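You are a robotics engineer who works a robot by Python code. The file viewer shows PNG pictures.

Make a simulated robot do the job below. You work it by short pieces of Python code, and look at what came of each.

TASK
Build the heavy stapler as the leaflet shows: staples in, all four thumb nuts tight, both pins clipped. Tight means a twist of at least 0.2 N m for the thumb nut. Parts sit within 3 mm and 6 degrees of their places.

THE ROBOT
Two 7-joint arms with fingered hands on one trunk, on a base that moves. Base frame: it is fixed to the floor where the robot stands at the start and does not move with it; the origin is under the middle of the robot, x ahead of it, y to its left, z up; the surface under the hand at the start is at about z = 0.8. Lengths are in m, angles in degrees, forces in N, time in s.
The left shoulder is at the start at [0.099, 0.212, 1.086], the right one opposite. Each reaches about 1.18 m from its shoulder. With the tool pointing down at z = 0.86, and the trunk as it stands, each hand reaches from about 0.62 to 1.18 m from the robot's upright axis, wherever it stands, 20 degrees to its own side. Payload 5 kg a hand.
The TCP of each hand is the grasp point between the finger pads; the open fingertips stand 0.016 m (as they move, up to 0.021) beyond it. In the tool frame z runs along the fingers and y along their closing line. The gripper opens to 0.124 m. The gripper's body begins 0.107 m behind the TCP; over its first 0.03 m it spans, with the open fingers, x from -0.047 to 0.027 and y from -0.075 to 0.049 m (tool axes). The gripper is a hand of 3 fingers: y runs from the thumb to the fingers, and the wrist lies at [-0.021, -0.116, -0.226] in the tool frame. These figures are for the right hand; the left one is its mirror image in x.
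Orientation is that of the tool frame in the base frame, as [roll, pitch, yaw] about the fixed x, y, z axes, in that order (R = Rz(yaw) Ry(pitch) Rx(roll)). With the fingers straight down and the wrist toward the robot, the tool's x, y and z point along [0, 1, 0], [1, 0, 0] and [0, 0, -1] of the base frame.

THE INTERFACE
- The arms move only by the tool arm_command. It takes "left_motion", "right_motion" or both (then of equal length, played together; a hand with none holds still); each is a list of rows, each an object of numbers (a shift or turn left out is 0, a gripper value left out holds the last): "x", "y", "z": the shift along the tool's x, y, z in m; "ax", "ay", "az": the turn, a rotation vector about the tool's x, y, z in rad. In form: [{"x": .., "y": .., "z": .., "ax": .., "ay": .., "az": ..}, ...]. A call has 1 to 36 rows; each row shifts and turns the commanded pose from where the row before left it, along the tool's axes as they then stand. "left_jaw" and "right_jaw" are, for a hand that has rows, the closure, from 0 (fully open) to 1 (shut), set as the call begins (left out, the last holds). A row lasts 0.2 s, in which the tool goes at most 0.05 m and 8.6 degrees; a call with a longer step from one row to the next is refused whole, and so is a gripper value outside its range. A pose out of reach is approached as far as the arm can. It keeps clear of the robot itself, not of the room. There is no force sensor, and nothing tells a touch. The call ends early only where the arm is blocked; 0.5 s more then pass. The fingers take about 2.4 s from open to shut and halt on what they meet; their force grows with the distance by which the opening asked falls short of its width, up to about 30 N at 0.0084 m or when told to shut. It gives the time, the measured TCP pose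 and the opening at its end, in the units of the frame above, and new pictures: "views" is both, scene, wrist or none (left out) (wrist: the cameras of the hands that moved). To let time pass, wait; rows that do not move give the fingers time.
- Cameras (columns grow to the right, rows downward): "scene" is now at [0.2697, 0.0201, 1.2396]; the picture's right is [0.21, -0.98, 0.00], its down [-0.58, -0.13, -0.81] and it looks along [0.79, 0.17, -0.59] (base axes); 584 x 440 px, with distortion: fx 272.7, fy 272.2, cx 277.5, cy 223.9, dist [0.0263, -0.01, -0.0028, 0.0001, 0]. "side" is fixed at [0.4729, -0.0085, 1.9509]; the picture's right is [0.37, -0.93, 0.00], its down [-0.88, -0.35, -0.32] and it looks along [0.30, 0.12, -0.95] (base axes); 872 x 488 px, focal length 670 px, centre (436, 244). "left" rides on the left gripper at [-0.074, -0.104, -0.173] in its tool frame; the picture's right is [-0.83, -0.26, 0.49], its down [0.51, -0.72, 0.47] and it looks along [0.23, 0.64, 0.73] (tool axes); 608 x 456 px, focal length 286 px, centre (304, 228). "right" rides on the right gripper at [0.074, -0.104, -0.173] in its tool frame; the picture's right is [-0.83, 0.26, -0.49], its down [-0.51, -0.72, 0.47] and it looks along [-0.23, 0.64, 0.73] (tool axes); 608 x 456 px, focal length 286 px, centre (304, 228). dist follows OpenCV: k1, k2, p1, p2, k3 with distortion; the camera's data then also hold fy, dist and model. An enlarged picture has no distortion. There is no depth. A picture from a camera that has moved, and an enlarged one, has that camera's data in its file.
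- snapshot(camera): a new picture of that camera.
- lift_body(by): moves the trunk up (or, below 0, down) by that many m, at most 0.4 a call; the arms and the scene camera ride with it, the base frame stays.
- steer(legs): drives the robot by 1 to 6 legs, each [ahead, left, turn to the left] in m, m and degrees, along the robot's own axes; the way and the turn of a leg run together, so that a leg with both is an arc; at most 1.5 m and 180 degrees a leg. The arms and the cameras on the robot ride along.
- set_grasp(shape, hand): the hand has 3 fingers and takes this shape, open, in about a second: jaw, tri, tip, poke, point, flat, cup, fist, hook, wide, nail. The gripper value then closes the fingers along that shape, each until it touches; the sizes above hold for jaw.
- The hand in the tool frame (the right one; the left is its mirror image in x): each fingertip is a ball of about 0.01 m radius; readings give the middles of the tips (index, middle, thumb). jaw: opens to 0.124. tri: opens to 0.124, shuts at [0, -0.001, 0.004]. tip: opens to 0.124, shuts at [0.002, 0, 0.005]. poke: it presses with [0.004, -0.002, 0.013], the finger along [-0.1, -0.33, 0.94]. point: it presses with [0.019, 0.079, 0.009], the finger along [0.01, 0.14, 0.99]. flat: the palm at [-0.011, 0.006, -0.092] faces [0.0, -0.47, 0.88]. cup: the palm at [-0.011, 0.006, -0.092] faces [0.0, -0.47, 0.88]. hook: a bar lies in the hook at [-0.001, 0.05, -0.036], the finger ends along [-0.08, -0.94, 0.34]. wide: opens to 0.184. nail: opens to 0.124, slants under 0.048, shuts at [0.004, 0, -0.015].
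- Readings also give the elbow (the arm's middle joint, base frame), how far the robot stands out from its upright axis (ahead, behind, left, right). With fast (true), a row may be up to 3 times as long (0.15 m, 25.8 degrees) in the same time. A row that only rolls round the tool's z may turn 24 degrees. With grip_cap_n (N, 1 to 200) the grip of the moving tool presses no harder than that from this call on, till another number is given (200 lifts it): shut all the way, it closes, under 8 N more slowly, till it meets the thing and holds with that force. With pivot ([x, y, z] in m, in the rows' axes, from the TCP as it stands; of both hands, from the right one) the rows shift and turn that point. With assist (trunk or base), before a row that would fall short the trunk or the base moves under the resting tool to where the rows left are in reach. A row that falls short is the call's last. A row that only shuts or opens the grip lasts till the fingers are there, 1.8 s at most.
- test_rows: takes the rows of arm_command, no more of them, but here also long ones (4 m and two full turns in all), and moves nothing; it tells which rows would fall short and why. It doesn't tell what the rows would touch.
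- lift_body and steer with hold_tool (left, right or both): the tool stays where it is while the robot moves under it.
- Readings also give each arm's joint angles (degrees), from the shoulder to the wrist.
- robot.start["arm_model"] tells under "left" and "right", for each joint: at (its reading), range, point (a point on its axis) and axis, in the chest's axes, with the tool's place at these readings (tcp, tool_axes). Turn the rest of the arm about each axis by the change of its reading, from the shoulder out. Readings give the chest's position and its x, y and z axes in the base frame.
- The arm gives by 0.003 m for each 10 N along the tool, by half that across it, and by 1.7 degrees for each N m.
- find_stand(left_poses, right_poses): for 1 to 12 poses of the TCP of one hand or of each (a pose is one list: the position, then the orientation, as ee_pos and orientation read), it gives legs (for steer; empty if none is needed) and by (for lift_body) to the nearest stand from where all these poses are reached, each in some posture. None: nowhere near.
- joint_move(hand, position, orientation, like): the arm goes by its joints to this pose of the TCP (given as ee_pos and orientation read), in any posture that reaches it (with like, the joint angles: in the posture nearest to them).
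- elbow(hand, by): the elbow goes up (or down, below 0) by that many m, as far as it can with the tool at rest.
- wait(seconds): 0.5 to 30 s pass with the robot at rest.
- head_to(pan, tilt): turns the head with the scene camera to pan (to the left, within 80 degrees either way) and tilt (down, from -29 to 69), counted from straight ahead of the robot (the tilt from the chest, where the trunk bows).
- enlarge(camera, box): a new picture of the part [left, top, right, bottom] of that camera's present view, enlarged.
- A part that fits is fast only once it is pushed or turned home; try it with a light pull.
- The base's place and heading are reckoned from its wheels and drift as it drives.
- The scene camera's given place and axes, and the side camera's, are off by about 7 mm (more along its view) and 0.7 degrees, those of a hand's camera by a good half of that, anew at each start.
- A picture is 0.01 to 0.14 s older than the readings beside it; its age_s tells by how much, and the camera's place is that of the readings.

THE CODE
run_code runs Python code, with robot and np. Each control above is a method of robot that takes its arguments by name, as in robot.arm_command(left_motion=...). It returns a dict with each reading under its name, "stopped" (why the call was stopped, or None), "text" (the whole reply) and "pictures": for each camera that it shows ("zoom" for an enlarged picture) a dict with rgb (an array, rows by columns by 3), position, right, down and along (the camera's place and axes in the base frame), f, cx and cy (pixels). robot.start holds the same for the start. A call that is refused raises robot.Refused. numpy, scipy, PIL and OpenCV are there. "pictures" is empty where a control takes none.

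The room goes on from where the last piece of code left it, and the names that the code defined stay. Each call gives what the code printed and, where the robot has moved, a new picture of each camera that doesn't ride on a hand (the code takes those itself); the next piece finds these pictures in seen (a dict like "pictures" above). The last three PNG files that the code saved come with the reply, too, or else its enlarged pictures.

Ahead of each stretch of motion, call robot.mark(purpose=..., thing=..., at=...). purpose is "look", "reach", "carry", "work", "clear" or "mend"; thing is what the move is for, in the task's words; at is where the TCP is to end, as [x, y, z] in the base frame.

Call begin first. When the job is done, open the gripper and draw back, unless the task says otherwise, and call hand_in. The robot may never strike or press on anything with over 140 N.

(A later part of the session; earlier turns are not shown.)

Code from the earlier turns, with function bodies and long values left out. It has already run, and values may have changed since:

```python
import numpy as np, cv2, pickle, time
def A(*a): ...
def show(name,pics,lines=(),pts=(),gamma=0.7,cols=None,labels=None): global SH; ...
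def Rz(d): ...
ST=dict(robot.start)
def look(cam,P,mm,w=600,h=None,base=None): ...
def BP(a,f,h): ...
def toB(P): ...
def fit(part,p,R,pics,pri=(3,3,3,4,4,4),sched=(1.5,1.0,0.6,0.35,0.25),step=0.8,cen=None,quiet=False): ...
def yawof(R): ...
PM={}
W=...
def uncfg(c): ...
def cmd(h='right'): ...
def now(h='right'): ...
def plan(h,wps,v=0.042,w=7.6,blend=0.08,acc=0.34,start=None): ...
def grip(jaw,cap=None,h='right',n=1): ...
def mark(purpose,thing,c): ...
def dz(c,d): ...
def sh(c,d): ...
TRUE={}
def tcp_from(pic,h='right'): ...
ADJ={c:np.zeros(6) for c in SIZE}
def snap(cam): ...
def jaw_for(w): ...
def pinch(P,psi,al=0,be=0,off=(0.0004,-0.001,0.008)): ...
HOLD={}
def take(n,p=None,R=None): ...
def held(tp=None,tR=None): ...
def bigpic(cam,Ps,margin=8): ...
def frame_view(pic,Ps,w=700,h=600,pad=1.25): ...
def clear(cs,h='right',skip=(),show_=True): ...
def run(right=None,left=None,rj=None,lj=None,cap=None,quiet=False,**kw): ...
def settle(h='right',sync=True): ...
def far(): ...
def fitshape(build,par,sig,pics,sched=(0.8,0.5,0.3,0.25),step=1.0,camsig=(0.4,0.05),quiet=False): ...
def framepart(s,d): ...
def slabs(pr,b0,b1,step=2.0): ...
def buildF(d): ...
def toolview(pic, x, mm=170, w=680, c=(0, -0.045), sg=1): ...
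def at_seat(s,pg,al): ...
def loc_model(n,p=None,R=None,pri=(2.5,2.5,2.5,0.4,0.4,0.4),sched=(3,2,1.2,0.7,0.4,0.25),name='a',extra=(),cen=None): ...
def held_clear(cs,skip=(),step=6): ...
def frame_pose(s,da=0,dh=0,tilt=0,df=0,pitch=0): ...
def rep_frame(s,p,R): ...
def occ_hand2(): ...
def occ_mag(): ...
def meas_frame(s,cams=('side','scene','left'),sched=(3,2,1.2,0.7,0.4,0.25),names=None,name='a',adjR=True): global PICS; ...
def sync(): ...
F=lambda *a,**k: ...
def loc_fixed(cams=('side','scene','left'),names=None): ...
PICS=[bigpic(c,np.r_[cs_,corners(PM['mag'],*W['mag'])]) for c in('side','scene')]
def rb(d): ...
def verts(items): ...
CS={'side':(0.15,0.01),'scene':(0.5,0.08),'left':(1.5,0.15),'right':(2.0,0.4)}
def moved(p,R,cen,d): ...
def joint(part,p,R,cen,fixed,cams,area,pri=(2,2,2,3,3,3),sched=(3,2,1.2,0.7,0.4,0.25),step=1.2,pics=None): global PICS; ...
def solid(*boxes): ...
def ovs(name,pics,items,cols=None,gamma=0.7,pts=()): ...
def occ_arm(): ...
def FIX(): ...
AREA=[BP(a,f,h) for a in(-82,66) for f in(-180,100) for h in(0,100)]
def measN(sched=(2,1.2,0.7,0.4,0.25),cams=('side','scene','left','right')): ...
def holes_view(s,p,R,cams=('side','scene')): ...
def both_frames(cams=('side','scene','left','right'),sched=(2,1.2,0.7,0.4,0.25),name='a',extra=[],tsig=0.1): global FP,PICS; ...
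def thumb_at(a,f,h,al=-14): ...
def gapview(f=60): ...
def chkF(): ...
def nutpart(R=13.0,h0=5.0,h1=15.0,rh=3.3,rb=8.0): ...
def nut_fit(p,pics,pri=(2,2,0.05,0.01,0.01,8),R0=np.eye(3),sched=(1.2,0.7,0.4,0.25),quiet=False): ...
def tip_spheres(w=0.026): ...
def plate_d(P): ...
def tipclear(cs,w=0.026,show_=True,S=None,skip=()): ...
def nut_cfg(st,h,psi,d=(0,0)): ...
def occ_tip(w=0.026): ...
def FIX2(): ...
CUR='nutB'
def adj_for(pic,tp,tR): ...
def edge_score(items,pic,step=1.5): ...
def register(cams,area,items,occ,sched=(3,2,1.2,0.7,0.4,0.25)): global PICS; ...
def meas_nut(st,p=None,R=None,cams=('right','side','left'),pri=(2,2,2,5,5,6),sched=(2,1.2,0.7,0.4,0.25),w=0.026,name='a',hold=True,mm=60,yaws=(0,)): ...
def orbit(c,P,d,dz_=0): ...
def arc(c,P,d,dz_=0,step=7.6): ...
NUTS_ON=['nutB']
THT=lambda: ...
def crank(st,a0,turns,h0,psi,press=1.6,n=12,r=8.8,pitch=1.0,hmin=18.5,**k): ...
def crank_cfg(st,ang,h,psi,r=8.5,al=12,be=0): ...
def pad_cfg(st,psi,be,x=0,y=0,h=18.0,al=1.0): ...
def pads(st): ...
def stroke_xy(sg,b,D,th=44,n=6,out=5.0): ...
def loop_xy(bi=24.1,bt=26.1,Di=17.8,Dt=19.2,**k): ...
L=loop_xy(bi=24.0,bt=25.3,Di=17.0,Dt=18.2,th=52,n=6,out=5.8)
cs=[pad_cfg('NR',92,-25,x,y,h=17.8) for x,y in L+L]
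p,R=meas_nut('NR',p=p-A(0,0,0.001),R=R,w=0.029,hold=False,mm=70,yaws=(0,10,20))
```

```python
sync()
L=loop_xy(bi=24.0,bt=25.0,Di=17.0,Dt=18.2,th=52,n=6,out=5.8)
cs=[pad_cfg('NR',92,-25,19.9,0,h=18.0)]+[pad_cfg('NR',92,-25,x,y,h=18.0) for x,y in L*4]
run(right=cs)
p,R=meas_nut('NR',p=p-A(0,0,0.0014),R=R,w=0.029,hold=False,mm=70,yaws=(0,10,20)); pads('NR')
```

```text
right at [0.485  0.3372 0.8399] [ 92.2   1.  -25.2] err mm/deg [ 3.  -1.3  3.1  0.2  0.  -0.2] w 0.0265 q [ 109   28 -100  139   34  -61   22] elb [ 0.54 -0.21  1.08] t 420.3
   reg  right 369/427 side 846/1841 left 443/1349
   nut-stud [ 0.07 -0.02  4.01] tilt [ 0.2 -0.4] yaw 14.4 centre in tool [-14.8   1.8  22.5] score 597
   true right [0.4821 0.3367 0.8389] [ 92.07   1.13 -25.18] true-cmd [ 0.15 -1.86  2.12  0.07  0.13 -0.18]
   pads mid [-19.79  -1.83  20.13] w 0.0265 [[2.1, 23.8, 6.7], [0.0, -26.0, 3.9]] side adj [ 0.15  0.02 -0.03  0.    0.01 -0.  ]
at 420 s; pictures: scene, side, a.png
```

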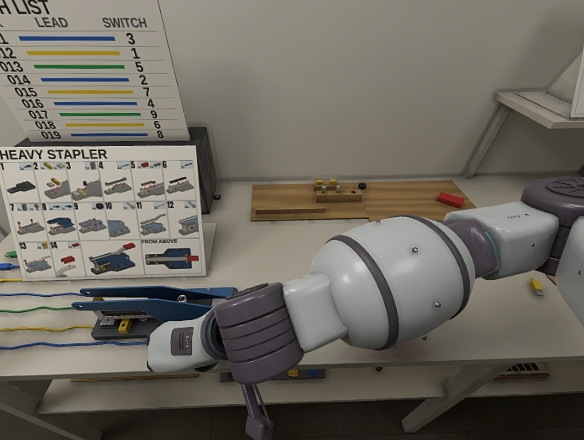

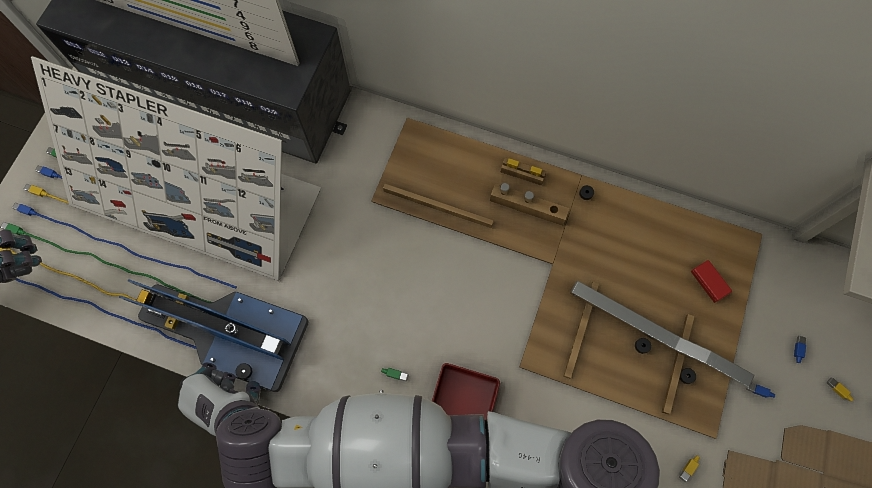

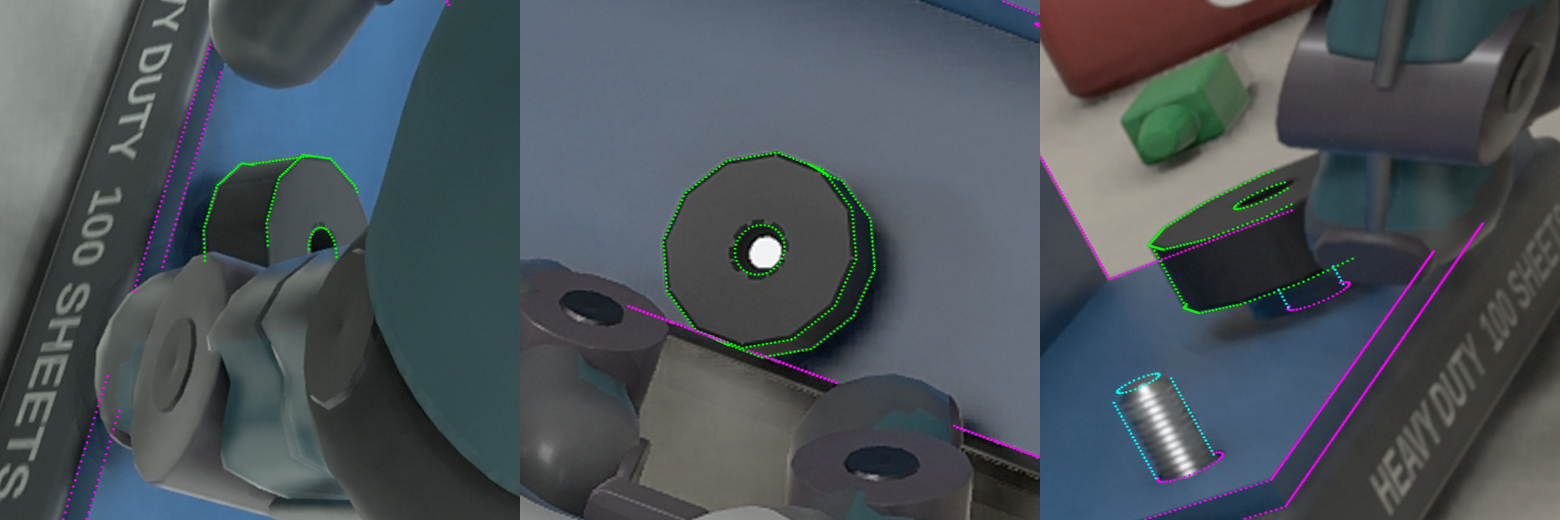

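```python
far()
c0=pad_cfg('NR',112,-25,h=17.0)
cs=plan('right',[c0],v=0.008); tipclear(cs,0.034,skip=('nut',))
run(right=cs,rj=jaw_for(0.035))
p,R=meas_nut('NR',p=p,R=R,w=0.035,hold=False,mm=70,yaws=(0,10,20)); pads('NR')
```

```text
tipclear {'plates': (18.5, 'th tip', 5), 'leaflet': (153.9, 'th tip', 5), 'flange': (3.0, 'th tip', 5), 'studNF': (17.5, 'ix dip', 5)}
right at [0.5042 0.3378 0.8349] [112.3   0.8 -25. ] err mm/deg [ 2.  -0.4 -0.8  0.3 -0.2  0. ] w 0.0311 q [ 118   30 -107  132   53  -38   -4] elb [ 0.54 -0.23  1.15] t 421.9
   reg  right 399/518 side 714/1631 left 474/1362
   nut-stud [ 0.19 -0.28  4.14] tilt [-0.6  1.2] yaw 13.0 centre in tool [ 2.3  1.1 11.2] score 393
   true right [0.5031 0.3374 0.836 ] [112.1    0.94 -24.89] true-cmd [ 0.86 -0.81  0.29  0.1  -0.06  0.11]
   pads mid [ 0.82 -0.85 17.28] w 0.0311 [[0.9, 27.5, 5.5], [-0.3, -28.6, 3.8]] side adj [ 0.14  0.01 -0.04 -0.    0.01 -0.  ]
at 422 s; pictures: scene, side, a.png
```

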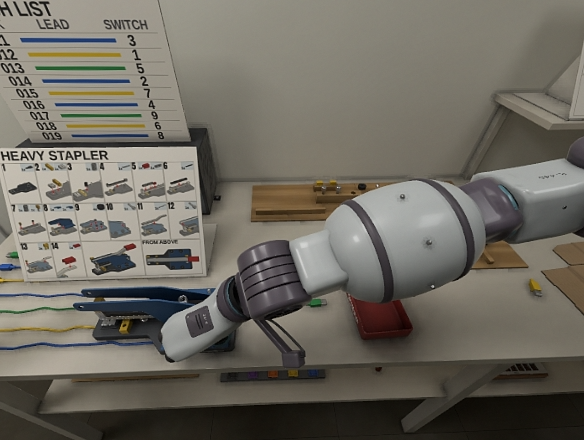

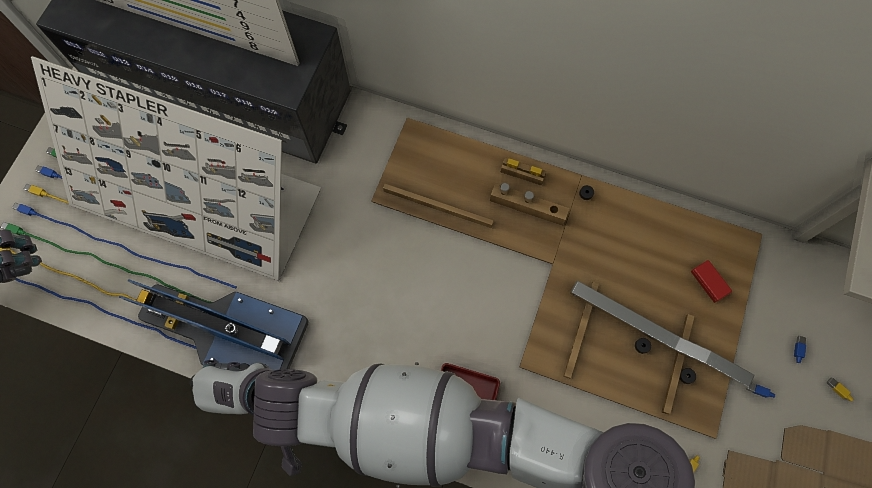

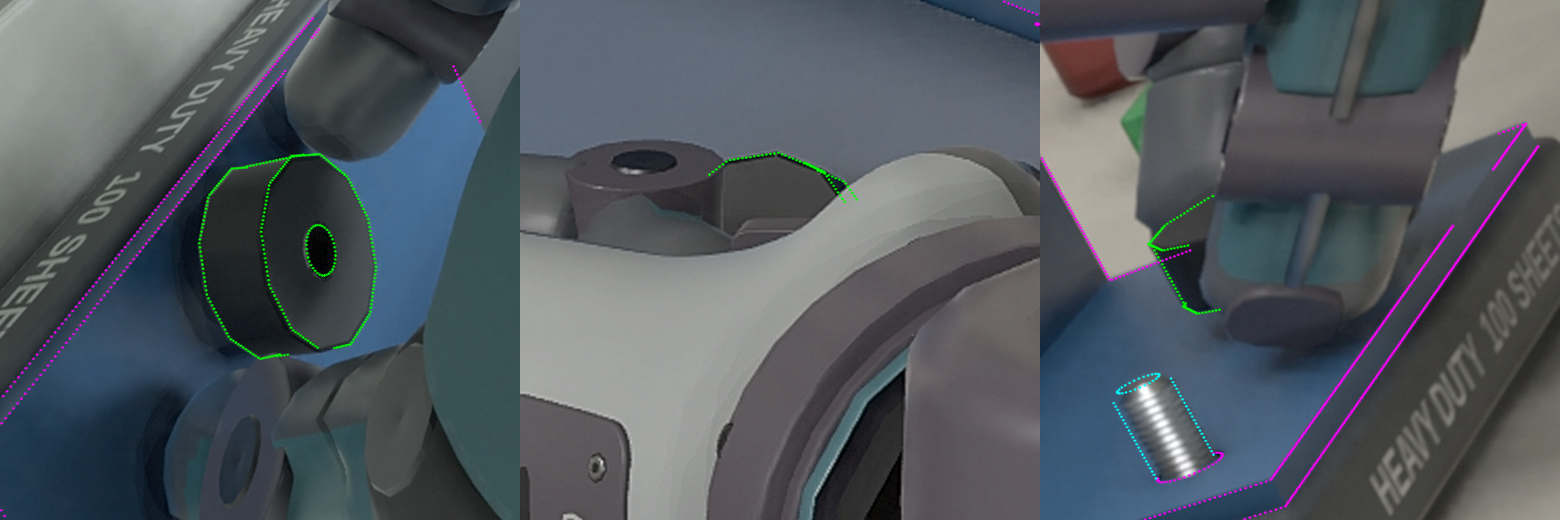

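```python
def nut_in_hand(H=None,yaws=(0,-10,-20),show_=None):
    """nut pose in the tool frame from the hand camera alone"""
    b=snap('right'); ADJ['right']=adj_for(b,*uncfg(cmd())); TRUE['right']=uncfg(cmd()); occ_tip(0.024)
    p,R=held(); q=look('right',p+R@A(0,0,0.01),50,500); best=None
    for y in yaws:
        p2,R2=fit(PM['nut12'],p,R@Rz(y),[q],pri=(1,1,1,2,2,8),sched=(2,1.2,0.7,0.4,0.25),cen=(0,0,10),step=0.5,quiet=True); sc=edge_score([(PM['nut12'],p2,R2)],q,0.5)[0]
        if best is None or sc>best[0]: best=(sc,p2,R2)
    sc,p2,R2=best; d=(yawof(R.T@R2)+5)%30-5; take(CUR,p2,R@Rz(d)); tp,tR=TRUE['right']
    print('   slip %.1f'%d,'centre',np.round((p2+R2@A(0,0,0.01)-tp)@tR*1e3,1),'sc %.0f'%sc,'tips',np.round(np.array(ST['right_fingertips'])[[0,2]]*1e3,1).tolist(),'w',ST['right_gripper_width'],'psi err %.2f'%(now()[3]-cmd()[3]))
    return d,q,p2,R2
Pax=p-(TRUE['right'][0]-cmd()[:3]); take(CUR,p,R)
mark('work','thumb nut',cmd())
grip(1.0,cap=20,n=3)
vs=[]; d,q,p2,R2=nut_in_hand(); vs.append(q)
for k in range(3):
    run(right=arc(cmd(),Pax,-20),quiet=True); d,q,p2,R2=nut_in_hand(); vs.append(q)
    if d>8: break
show('b',vs,gamma=0.5)
p,R=meas_nut('NR',p=p,R=R,w=0.024,hold=False,mm=70,yaws=(0,10,20)); pads('NR')
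```

```text
right at [0.5052 0.3391 0.8357] [112.2   1.1 -24.8] err mm/deg [ 3.   0.9 -0.   0.2  0.1  0.2] w 0.0199 q [ 118   31 -106  132   53  -38   -4] elb [ 0.54 -0.23  1.15] t 423.0
   tips [[2.4, 17.5, 5.3], [-13.5, -4.1, -59.7], [-0.1, -22.3, 3.1]]
   slip 4.4 centre [ 2.6  0.5 11.5] sc 206 tips [[2.4, 17.5, 5.3], [-0.1, -22.3, 3.1]] w 0.0199 psi err 0.23
   slip 12.0 centre [ 1.9 -0.4 11.4] sc 199 tips [[1.8, 16.9, 5.7], [-2.2, -21.4, 2.8]] w 0.0188 psi err -0.28
   reg  right 431/557 side 758/1705 left 485/1392
   nut-stud [-0.15 -0.06  4.09] tilt [1.1 0.4] yaw 5.0 centre in tool [ 1.9 -0.5 11.2] score 389
   true right [0.502  0.3399 0.8359] [ 91.82   1.24 -24.51] true-cmd [ 0.33  0.84  0.16 -0.18  0.24  0.49]
   pads mid [ 0.06  0.66 17.13] w 0.0188 [[1.8, 16.9, 5.7], [-2.2, -21.4, 2.8]] side adj [ 0.15  0.02 -0.04 -0.    0.01 -0.  ]
at 424 s; pictures: scene, side, b.png, a.png
```

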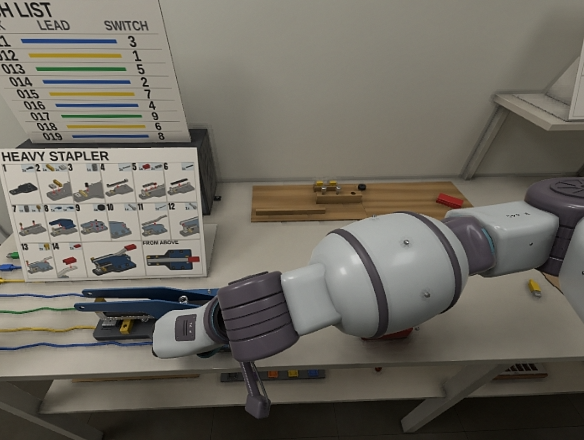

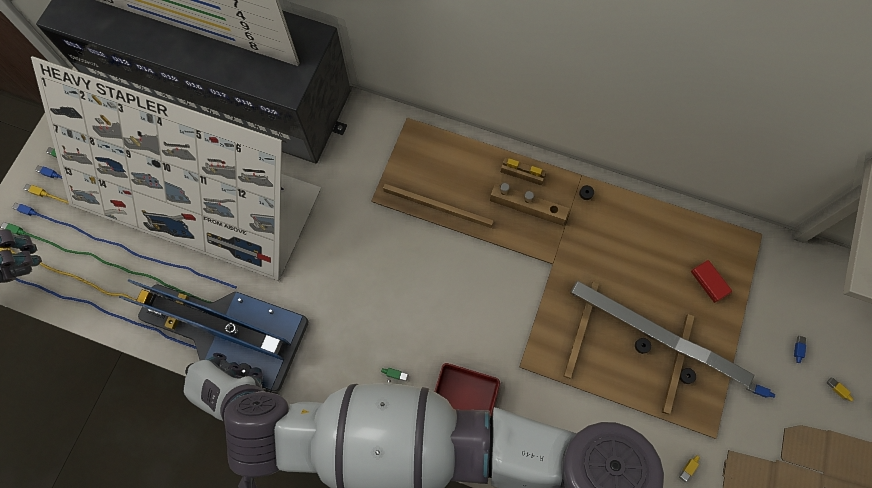

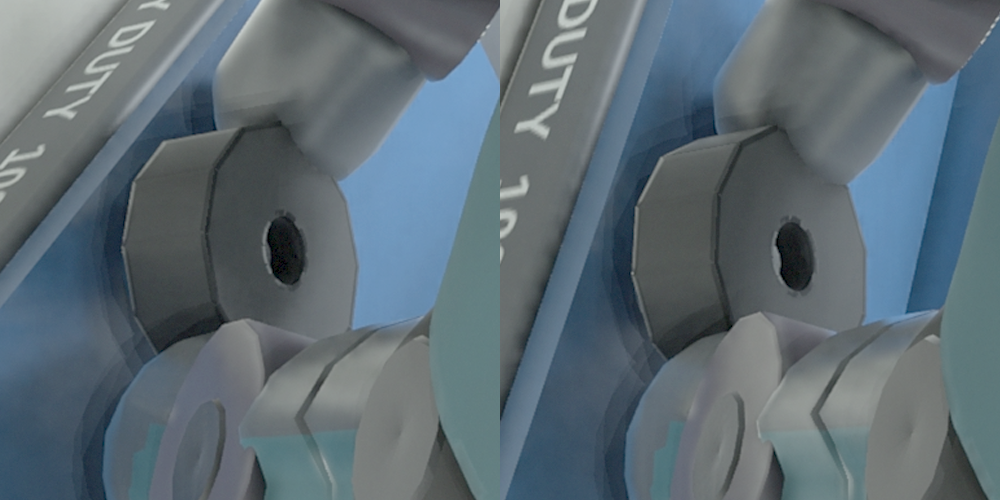

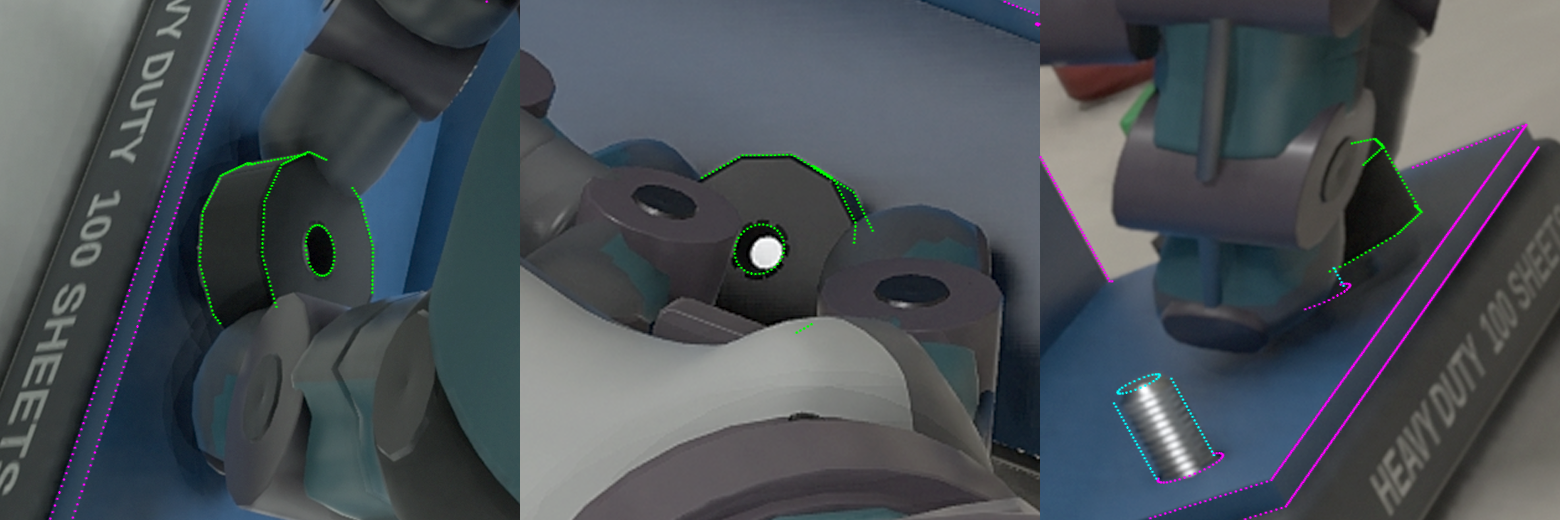

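```python
vs=[]
for k in range(2):
    run(right=arc(cmd(),Pax,-18),quiet=True); d,q,p2,R2=nut_in_hand(); vs.append(q)
    p,R=meas_nut('NR',p=p,R=R,w=0.024,hold=False,mm=70,yaws=(0,10,20)); pads('NR')
show('b',vs,gamma=0.5)
```

```text
slip -3.8 centre [ 2.2 -0.6 11.2] sc 196 tips [[1.8, 16.9, 5.7], [-0.5, -20.5, 2.9]] w 0.0188 psi err 0.01
   reg  right 458/990 side 773/1738 left 432/1356
   nut-stud [0.14 0.12 3.96] tilt [ 0.7 -0.3] yaw 10.0 centre in tool [ 1.9 -0.1 11.7] score 454
   true right [0.5021 0.3405 0.8362] [ 74.     0.99 -24.61] true-cmd [ 0.73  0.62  0.42 -0.   -0.01  0.39]
   pads mid [ 0.22  0.33 17.4 ] w 0.0188 [[1.8, 16.9, 5.7], [-0.5, -20.5, 2.9]] side adj [ 0.15  0.02 -0.03 -0.    0.01 -0.  ]
   slip 1.7 centre [ 2.1 -1.  11. ] sc 197 tips [[1.8, 16.9, 5.7], [-0.5, -20.5, 2.9]] w 0.0188 psi err 0.12
   reg  right 294/993 side 774/1747 left 402/1322
   nut-stud [0.09 0.17 3.99] tilt [ 0.3 -0.4] yaw 27.8 centre in tool [ 1.8 -0.6 11.4] score 533
   true right [0.5026 0.3418 0.8359] [ 56.15   1.07 -24.85] true-cmd [1.16 1.07 0.17 0.15 0.07 0.15]
   pads mid [ 0.44  0.77 17.16] w 0.0188 [[1.8, 16.9, 5.7], [-0.5, -20.5, 2.9]] side adj [ 0.15  0.02 -0.02 -0.    0.01 -0.01]
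at 427 s; pictures: scene, side, a.png, b.png
```

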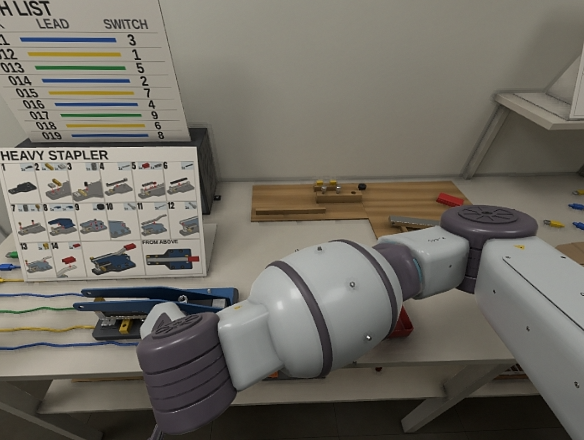

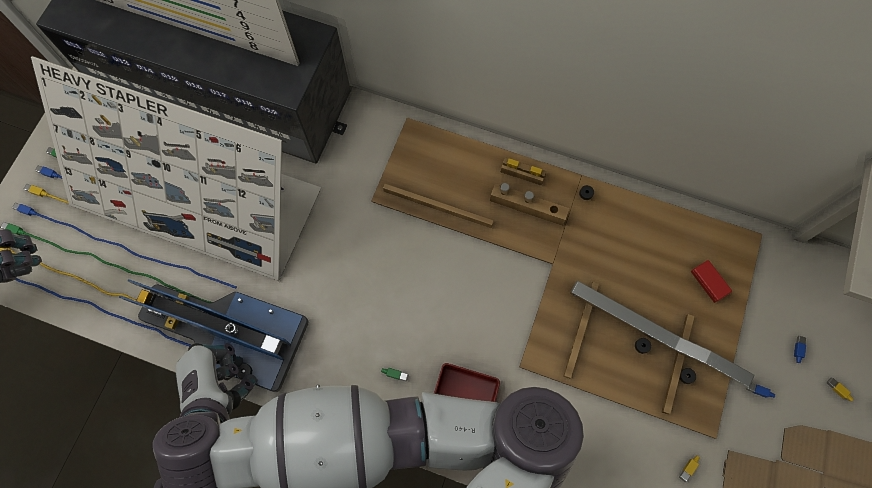

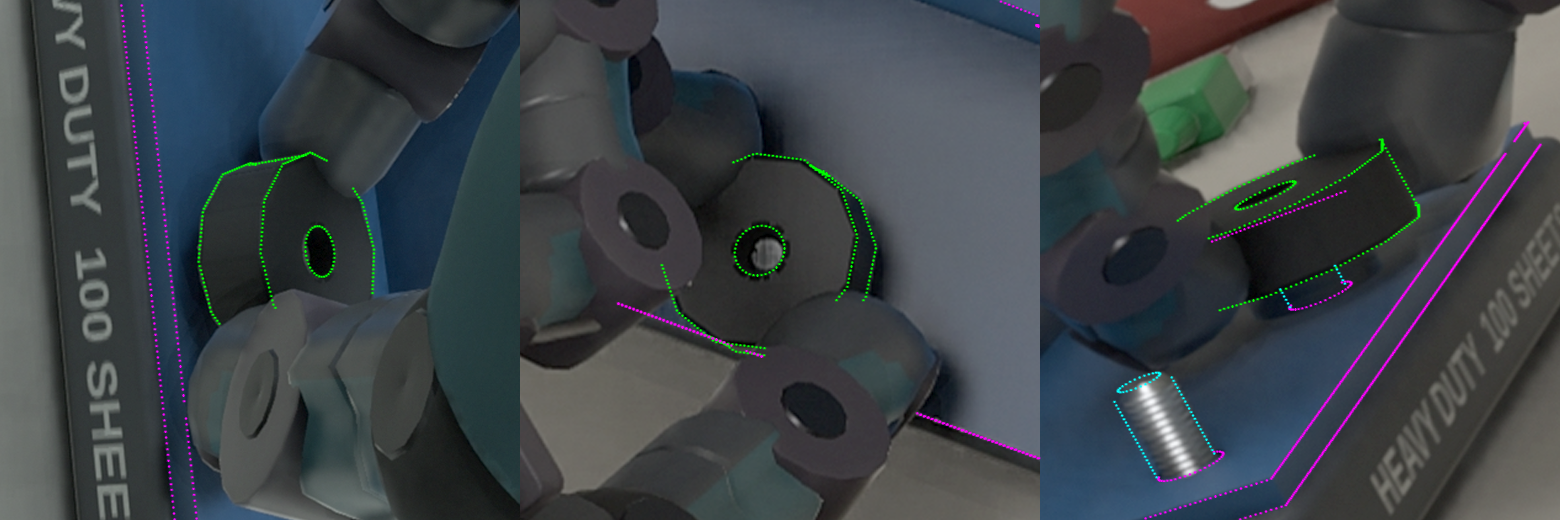

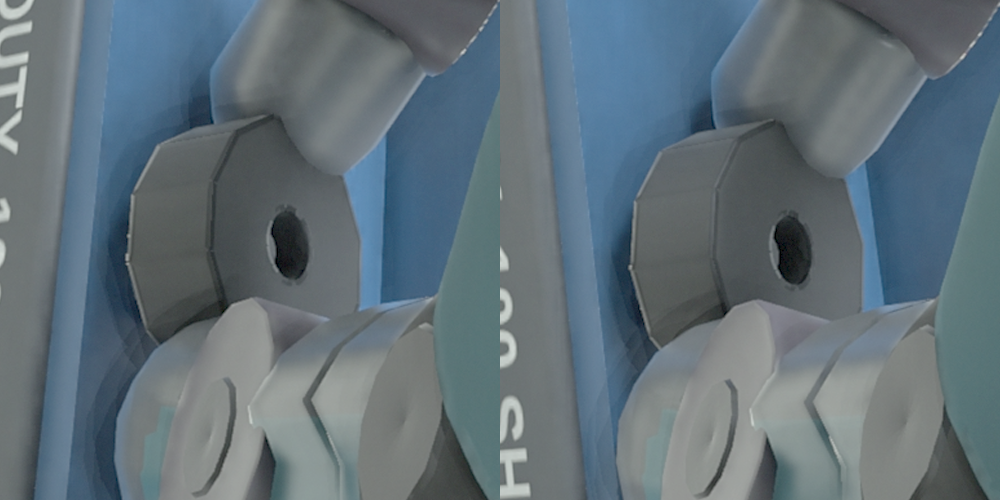

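```python
def regrip(Pax,d,cap=20,w=0.034):
    c=cmd(); run(right=[c]*2+arc(c,Pax,d),rj=jaw_for(w),quiet=True)
    run(right=[cmd()]*3,rj=1.0,cap=cap,quiet=True)
def twist(Pax,steps,st=None,cams=('right','side','left')):
    global p,R
    vs=[]; tot=[]
    TRUE['right']=uncfg(cmd()); take(CUR,A(Pax[0],Pax[1],Pax[2]),W[CUR][1]); d,q,p2,R2=nut_in_hand(); vs.append(q)
    for s in steps:
        run(right=arc(cmd(),Pax,-s),quiet=True); d,q,p2,R2=nut_in_hand(yaws=(0,10,20)); vs.append(q); tot.append(d)
    show('b',vs,gamma=0.5)
    p,R=meas_nut(st,p=p,R=R,w=0.024,hold=False,mm=70,yaws=(0,10,20),cams=cams); pads(st); return tot
regrip(Pax,58)
twist(Pax,(20,20,20),'NR')
```

```text
slip 20.2 centre [ 2.1  0.9 10.8] sc 183 tips [[2.5, 19.0, 5.9], [-1.0, -19.7, 2.6]] w 0.0208 psi err -0.29
   slip 23.8 centre [ 2.  -0.4 11.4] sc 194 tips [[2.6, 17.5, 4.9], [-2.6, -21.1, 3.4]] w 0.0179 psi err -0.07
   slip 0.7 centre [ 1.7 -0.4 11. ] sc 193 tips [[2.1, 18.0, 4.6], [-0.8, -20.8, 3.7]] w 0.0181 psi err -0.05
   slip 3.5 centre [ 1.6 -0.6 10.9] sc 195 tips [[2.1, 18.0, 4.6], [-0.8, -20.8, 3.7]] w 0.0181 psi err -0.02
   reg  right 286/1009 side 800/1746 left 392/1321
   nut-stud [0.1  0.1  3.83] tilt [ 0.1 -0.5] yaw 13.2 centre in tool [ 1.1  0.1 11.8] score 541
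   true right [0.5017 0.3418 0.8358] [ 54.05   0.97 -24.71] true-cmd [ 0.18  0.92  0.05  0.05 -0.03  0.29]
   pads mid [-0.6   0.65 17.04] w 0.0181 [[2.1, 18.0, 4.6], [-0.8, -20.8, 3.7]] side adj [ 0.15  0.03 -0.05 -0.    0.01 -0.  ]
at 435 s; pictures: scene, side, b.png, a.png
```

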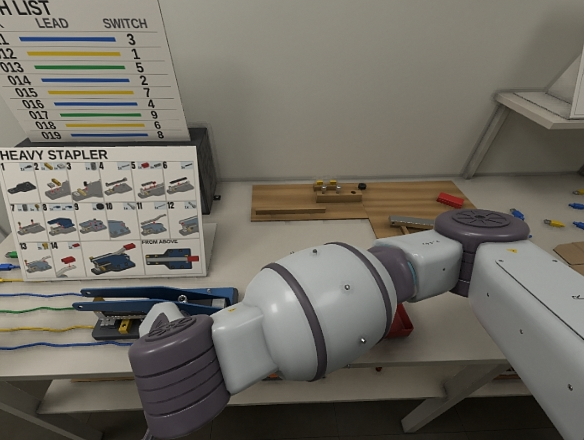

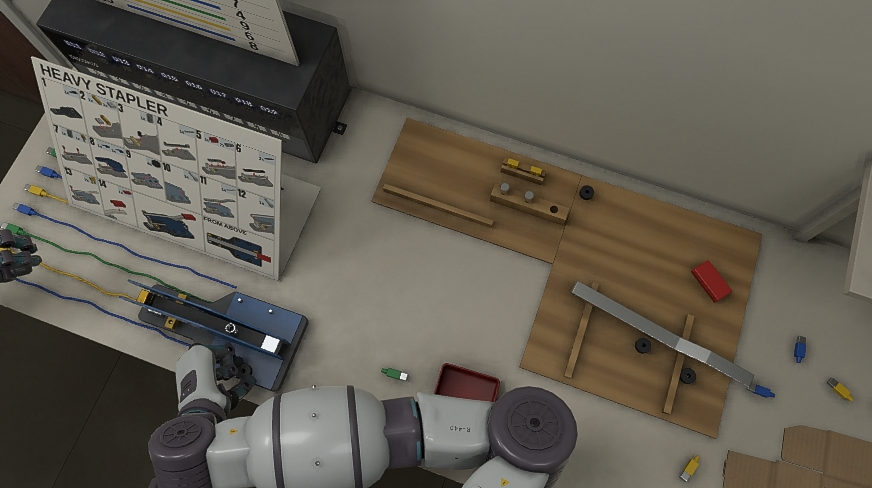

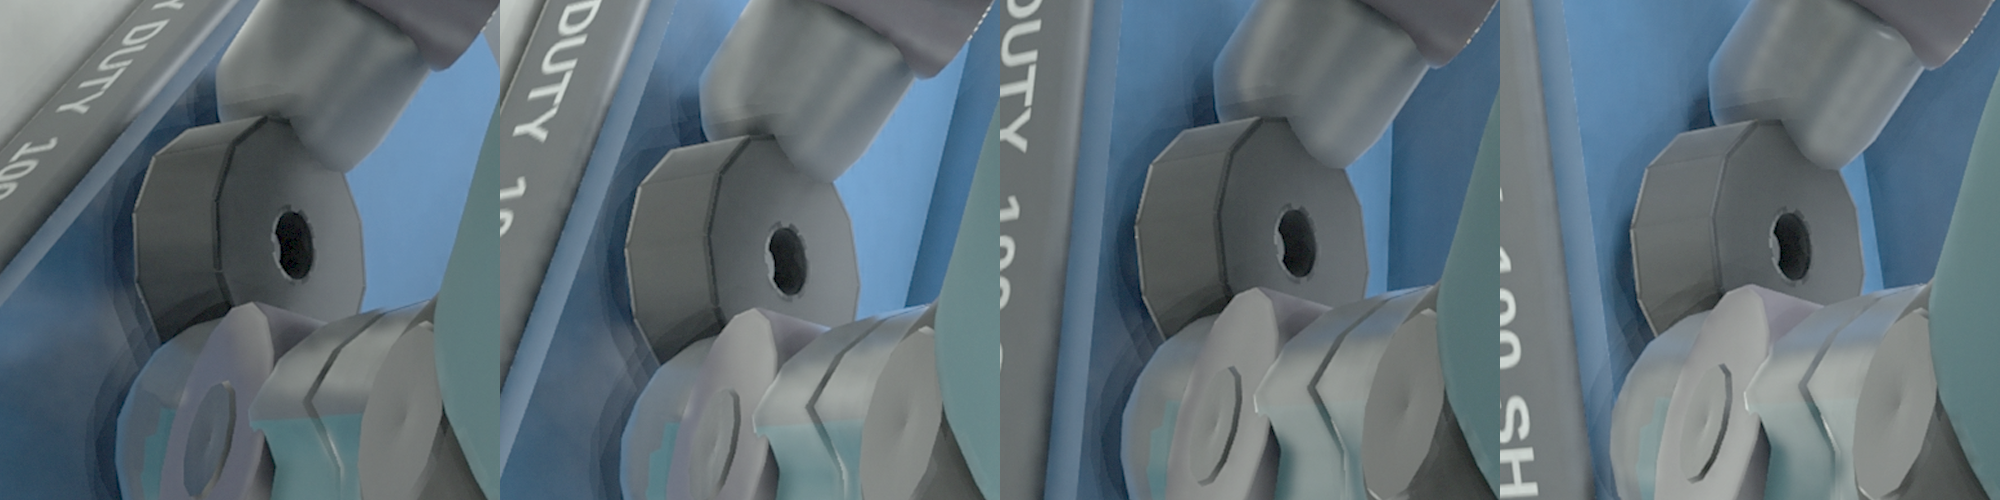

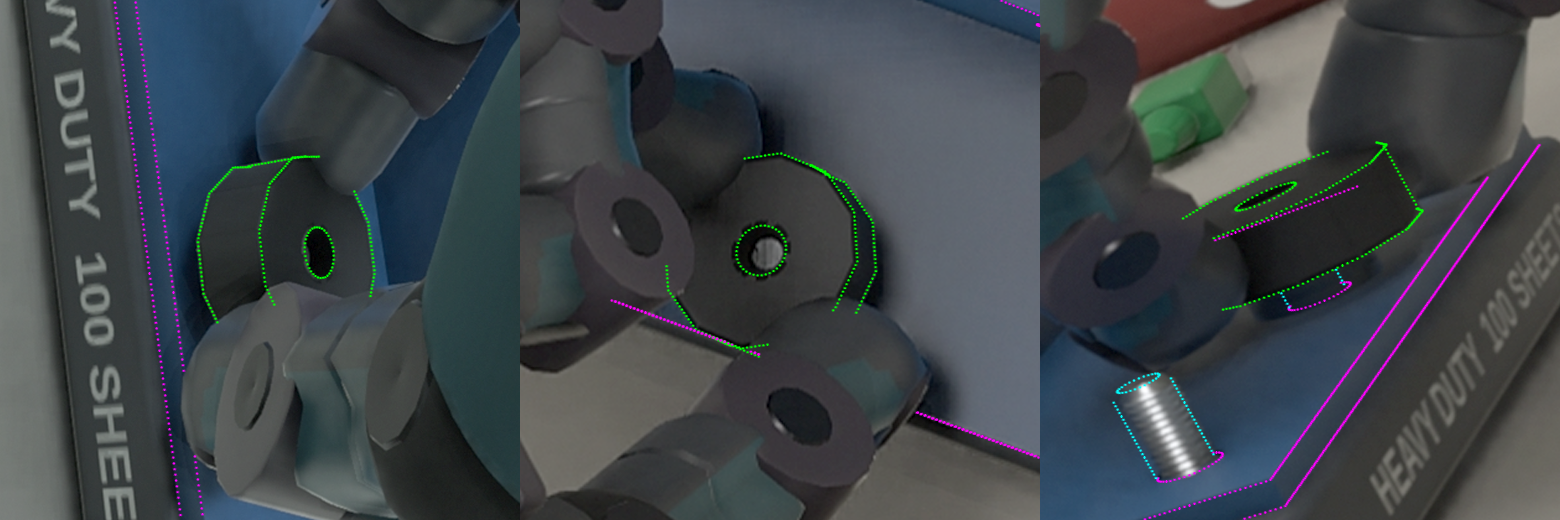

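```python
def mn(st,w=0.024,name='a',cams=('right','side','left')):
    global p,R
    p,R=meas_nut(st,p=p,R=Rz(yawof(R)),w=w,hold=False,mm=70,yaws=(0,10,20),cams=cams,name=name,pri=(1,1,1,0.3,0.3,6)); pads(st)
regrip(Pax,60); mn('NR',name=None)
for k in range(2):
    run(right=arc(cmd(),Pax,-20 if k==0 else -40),quiet=True); mn('NR')
```

```text
reg  right 297/522 side 468/1613 left 395/1360
   nut-stud [-0.63  0.16  3.98] tilt [0.  0.1] yaw 14.1 centre in tool [ 2.2  1.5 11.2] score 293
   true right [0.5023 0.3372 0.8358] [113.17   0.86 -25.27] true-cmd [ 0.02 -0.95  0.1  -0.83 -0.14 -0.27]
   pads mid [ 0.07 -0.97 17.11] w 0.0231 [[1.4, 18.6, 3.7], [-0.8, -19.7, 2.3]] side adj [ 0.12  0.06 -0.03 -0.01  0.01  0.  ]
   reg  right 376/537 side 510/1693 left 457/1391
   nut-stud [-0.75  0.05  3.73] tilt [0.1 0.1] yaw 5.5 centre in tool [ 1.5 -0.  10.7] score 347
   true right [0.5009 0.3393 0.8348] [ 93.46   1.36 -25.43] true-cmd [-0.74  0.37 -0.96 -0.54  0.36 -0.43]
   pads mid [-0.87  0.25 16.06] w 0.0208 [[2.1, 18.7, 3.6], [-3.1, -20.6, 3.8]] side adj [ 0.12  0.06 -0.03 -0.01  0.01  0.  ]
   reg  right 288/1011 side 495/1746 left 388/1318
   nut-stud [-0.77  0.12  3.75] tilt [ 0.2 -0.1] yaw 1.2 centre in tool [ 1.3 -0.2 11.2] score 510
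   true right [0.5013 0.3418 0.8353] [ 53.71   1.17 -24.94] true-cmd [-0.17  0.95 -0.48 -0.29  0.17  0.06]
   pads mid [-0.91  0.68 16.51] w 0.0201 [[2.5, 17.4, 5.1], [-2.1, -21.1, 2.4]] side adj [ 0.12  0.06 -0.02 -0.01  0.01  0.  ]
at 443 s; pictures: scene, side, a.png
```

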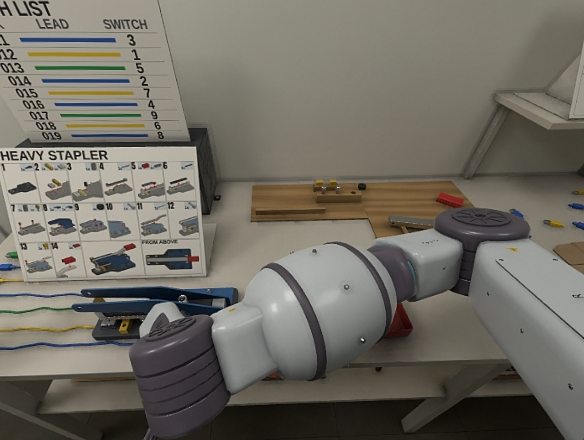

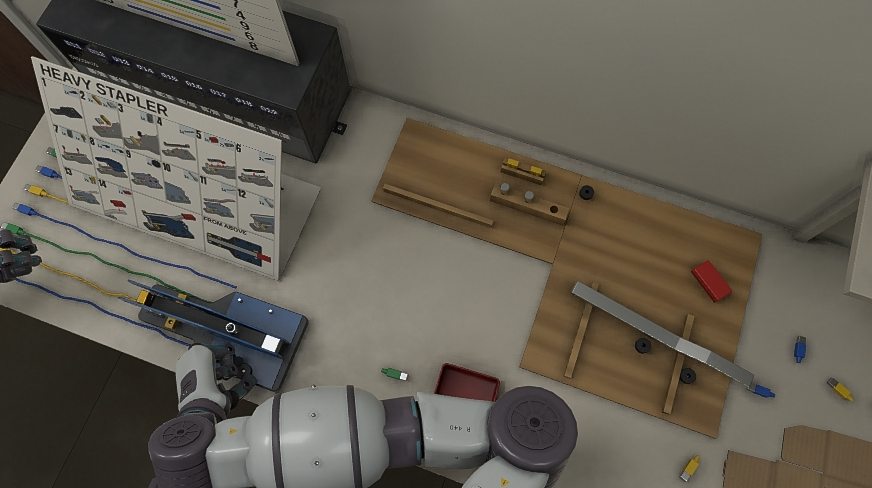

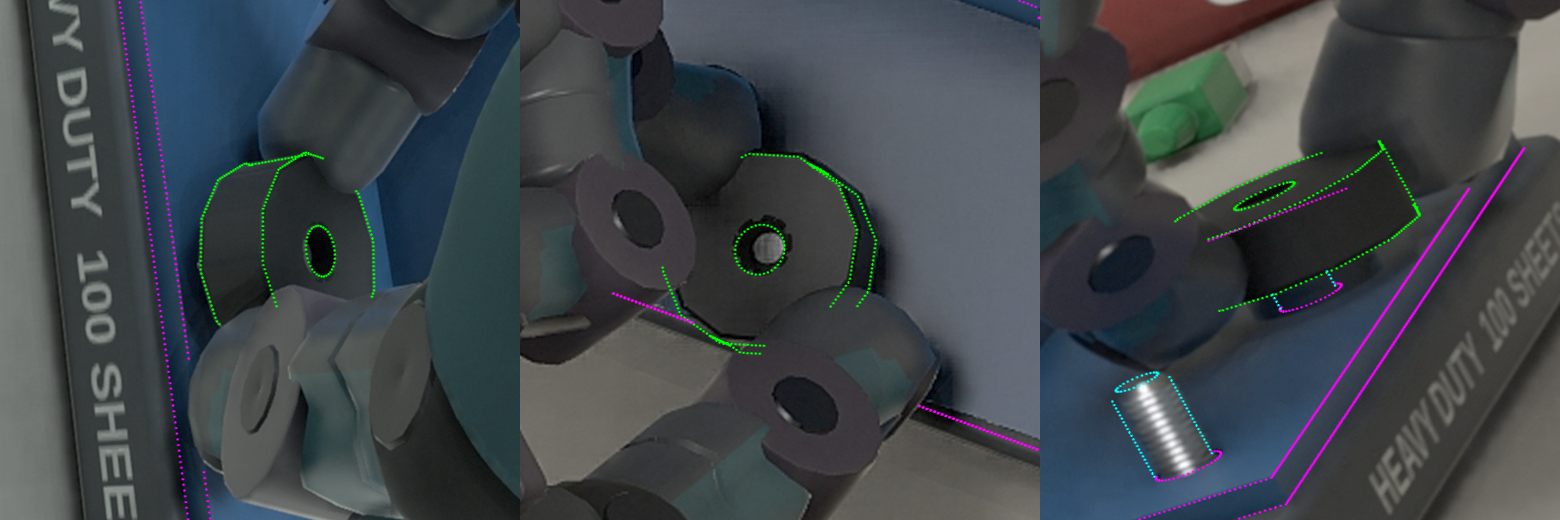

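```python
def both_frames(cams=('side','scene','left','right'),sched=(3,2,1.2,0.7,0.4,0.25),name='a',tsig=0.1,occ=None):
    global PICS
    ADJ['right']=adj_for(snap('right'),*uncfg(cmd())); TRUE['right']=uncfg(cmd()); (occ or (lambda:occ_tip(max(0.024,ST['right_gripper_width']))))(); ADJ['side']=np.zeros(6)
    PICS=[bigpic(c,AREA) for c in cams]; extra=[(PM['nut12'],*W[k]) for k in NUTS_ON]
    def bd(d):
        out=[]
        for s,k in((-1,'N'),(1,'F')):
            p0,R0=frame_pose(s); out.append((PM['frame'+k],*moved(p0,R0,(s*12.2,-94,0),dict(x=d['x'+k],y=d['y'+k],z=d['z'+k],rx=0,ry=d['t'+k],rz=d['r'+k]))))
        return out+FIX()[1:]+[(solid((-12,12,-12,12,5,15)),e[1],e[2]) for e in extra]
    par={a+k:0. for k in 'NF' for a in 'xyztr'}; sig={k:{'x':.6,'y':.6,'z':.1,'t':tsig,'r':1}[k[0]] for k in par}
    o,adjs=fitshape(bd,par,sig,PICS,sched=sched,step=1.2,camsig=[CS[c] for c in cams])
    for q,a,c in zip(PICS,adjs,cams): q.adj=a; ADJ[c]=a.copy()
    if 'right' in cams: TRUE['right']=tcp_from(PICS[list(cams).index('right')])
    it=bd(o); W['frameN']=it[0][1:]; W['frameF']=it[1][1:]; rep_frame(-1,*W['frameN']); rep_frame(1,*W['frameF'])
    if name: ovs(name,[frame_view(q,AREA,800,560,1.0) for q in PICS],it,cols=2)
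both_frames(cams=('side','left','right'))
```

```text
n 4989 inl 0.74 {'xN': '-0.27~0.06', 'yN': '0.99~0.06', 'zN': '-0.12~0.05', 'tN': '0.02~0.05', 'rN': '1.02~0.02', 'xF': '-0.16~0.06', 'yF': '0.23~0.07', 'zF': '-0.19~0.05', 'tF': '0.05~0.04', 'rF': '0.01~0.02'}
  cams [[0.07, 0.08, -0.02, -0.01, 0.01, -0.0], [3.04, -1.27, -2.49, -0.28, -0.42, -0.13], [0.71, -0.37, 0.47, 0.15, -0.26, -0.14]]
   hole -65 [-0.74  0.25 -0.1 ]
   hole -123 [ 0.29  0.26 -0.11]
   heel [-13.07 -48.91  -0.12] [ -10.84 -173.89   -0.12] nose [-15.42  84.07  77.89]
   hole -65 [-0.16  0.24 -0.23]
   hole -123 [-0.14  0.24 -0.23]
   heel [ 12.19 -49.67  -0.19] [  12.22 -174.67   -0.2 ] nose [12.22 83.33 77.81]
at 443 s; pictures: a.png
```

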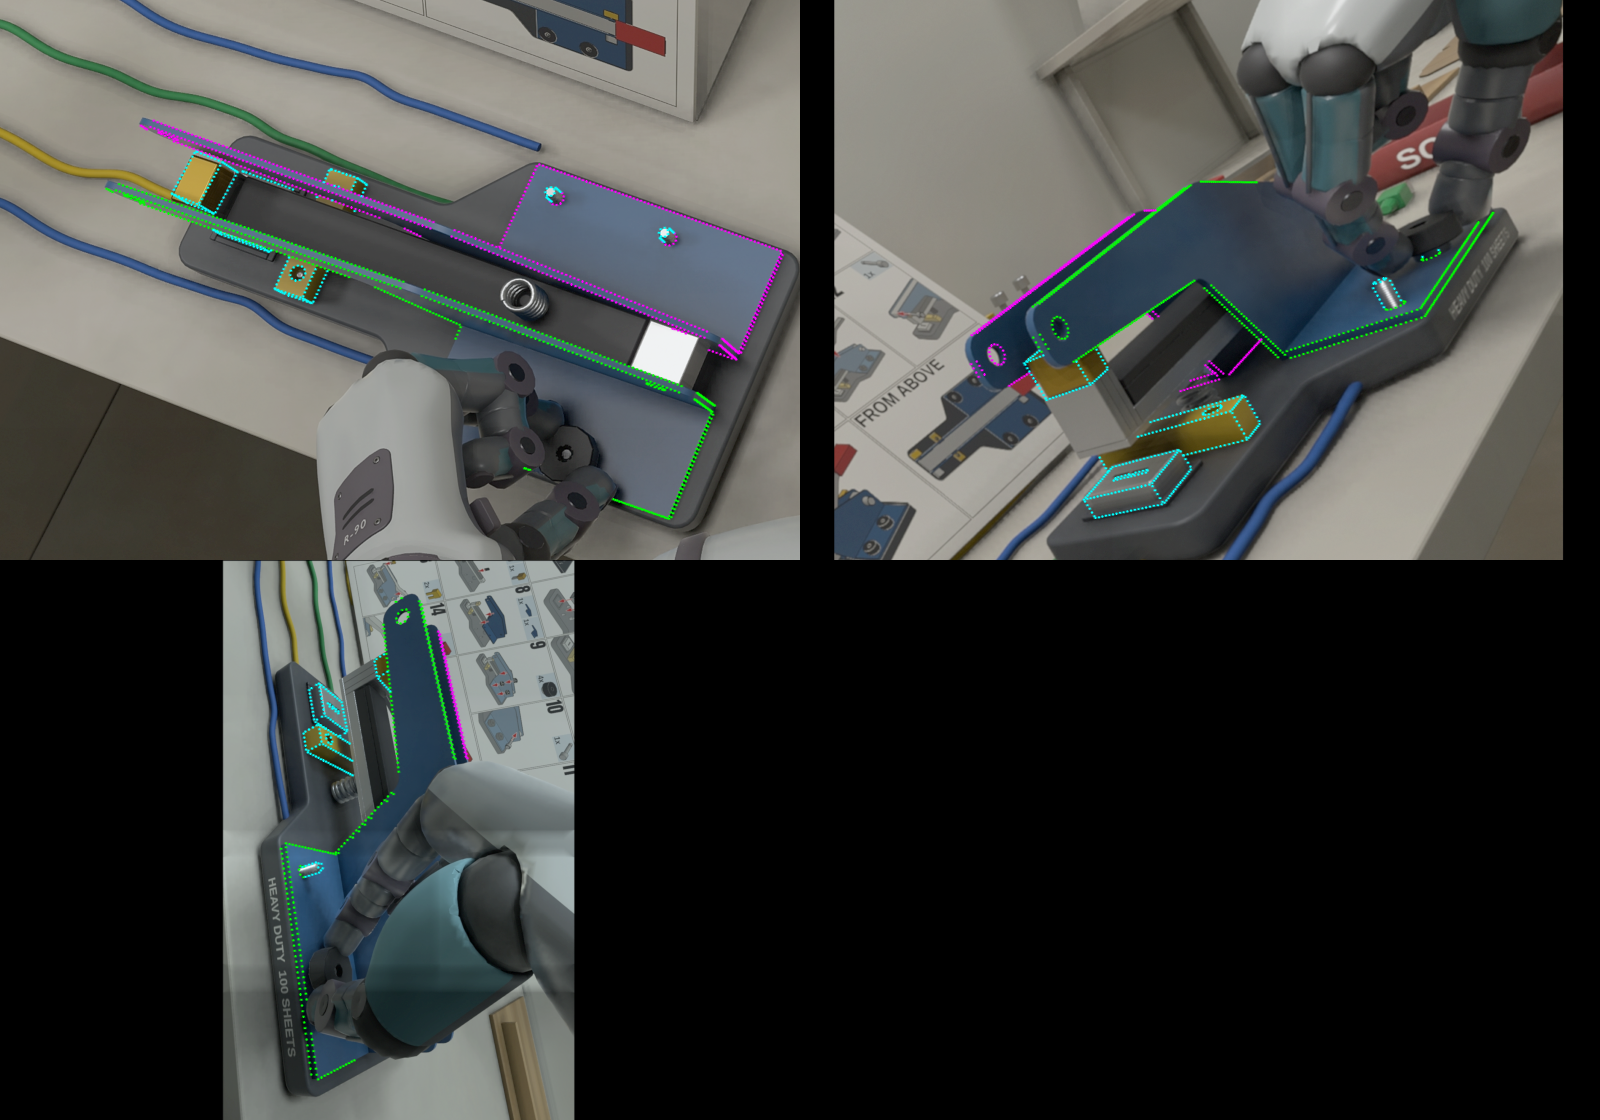

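```python
far()
IX=lambda: A(0.0012,0.034/2+0.0100,0.0085)
def ix_at(a,f,h,psi=80,be=-25): return pinch(BP(a,f,h),psi,0,be,off=IX())
c=cmd(); w1=sh(c,A(-0.002,0,0.022))
cs=[dz(c,0.0008)]*2+plan('right',[w1,ix_at(-48,10,72),ix_at(-32,55,78)],v=[0.012,0.03,0.015],blend=[0.006,0.02],start=dz(c,0.0008)); tipclear(cs[4:],0.034,skip=('nut',)); clear(cs)
mark('mend','side frame',cs[-1]); run(right=cs,rj=jaw_for(0.034)); HOLD.clear()
both_frames(); settle(sync=False); tp,tR=TRUE['right']; print('index',toB(tp+tR@IX()),ST['right_fingertips'])
show('b',[look(c,BP(-20,55,78),70,600) for c in('left','right','side')])
```

```text
tipclear {'plates': (5.8, 'ix tip', 8), 'leaflet': (152.4, 'ix tip', 0), 'flange': (28.6, 'ix tip', 0), 'studNF': (23.7, 'ix tip', 1)}
   clear {'table': (0.063, 'hand7', 1), 'magazine': (0.014, 'hand6', 0), 'frameFseat': (0.035, 'tip', 12), 'frameNseat': (0.008, 'tip', 12)} q [109   5 -90 122  39 -78  31] ikerr 0.0
right at [0.518  0.4929 0.896 ] [ 79.8  -0.2 -24.9] err mm/deg [ 4.4  0.4 -1.  -0.2 -0.2  0.1] w 0.0351 q [108   5 -90 122  39 -78  30] elb [ 0.58 -0.02  1.08] t 447.3
  n 4067 inl 0.70 {'xN': '-0.11~0.10', 'yN': '0.75~0.08', 'zN': '-0.09~0.06', 'tN': '-0.03~0.06', 'rN': '1.03~0.04', 'xF': '-0.04~0.06', 'yF': '0.12~0.08', 'zF': '-0.15~0.06', 'tF': '0.03~0.04', 'rF': '0.01~0.03'}
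  cams [[0.06, 0.03, 0.01, -0.0, 0.01, -0.0], [0.13, -0.08, -0.21, 0.01, -0.0, 0.01], [0.6, -1.03, -0.87, -0.13, -0.13, 0.03], [0.48, -1.72, 1.94, -0.22, 0.0, 0.05]]
   hole -65 [-0.6  -0.   -0.11]
   hole -123 [ 0.44  0.01 -0.11]
   heel [-12.93 -49.15  -0.09] [ -10.68 -174.13   -0.09] nose [-15.35  83.83  77.91]
   hole -65 [-0.04  0.13 -0.18]
   hole -123 [-0.03  0.13 -0.18]
   heel [ 12.31 -49.78  -0.15] [  12.33 -174.78   -0.15] nose [12.32 83.22 77.85]
   true right [0.5145 0.4942 0.8966] [ 79.79  -0.09 -25.03] true-cmd [ 0.92  1.77 -0.45 -0.21 -0.09 -0.03]
index [-30.9206  56.694   77.5107] [[0.0007, 0.0281, 0.005], [-0.0125, -0.0044, -0.0569], [0.0001, -0.0286, 0.0041]]
at 447 s; pictures: scene, side, a.png, b.png
```

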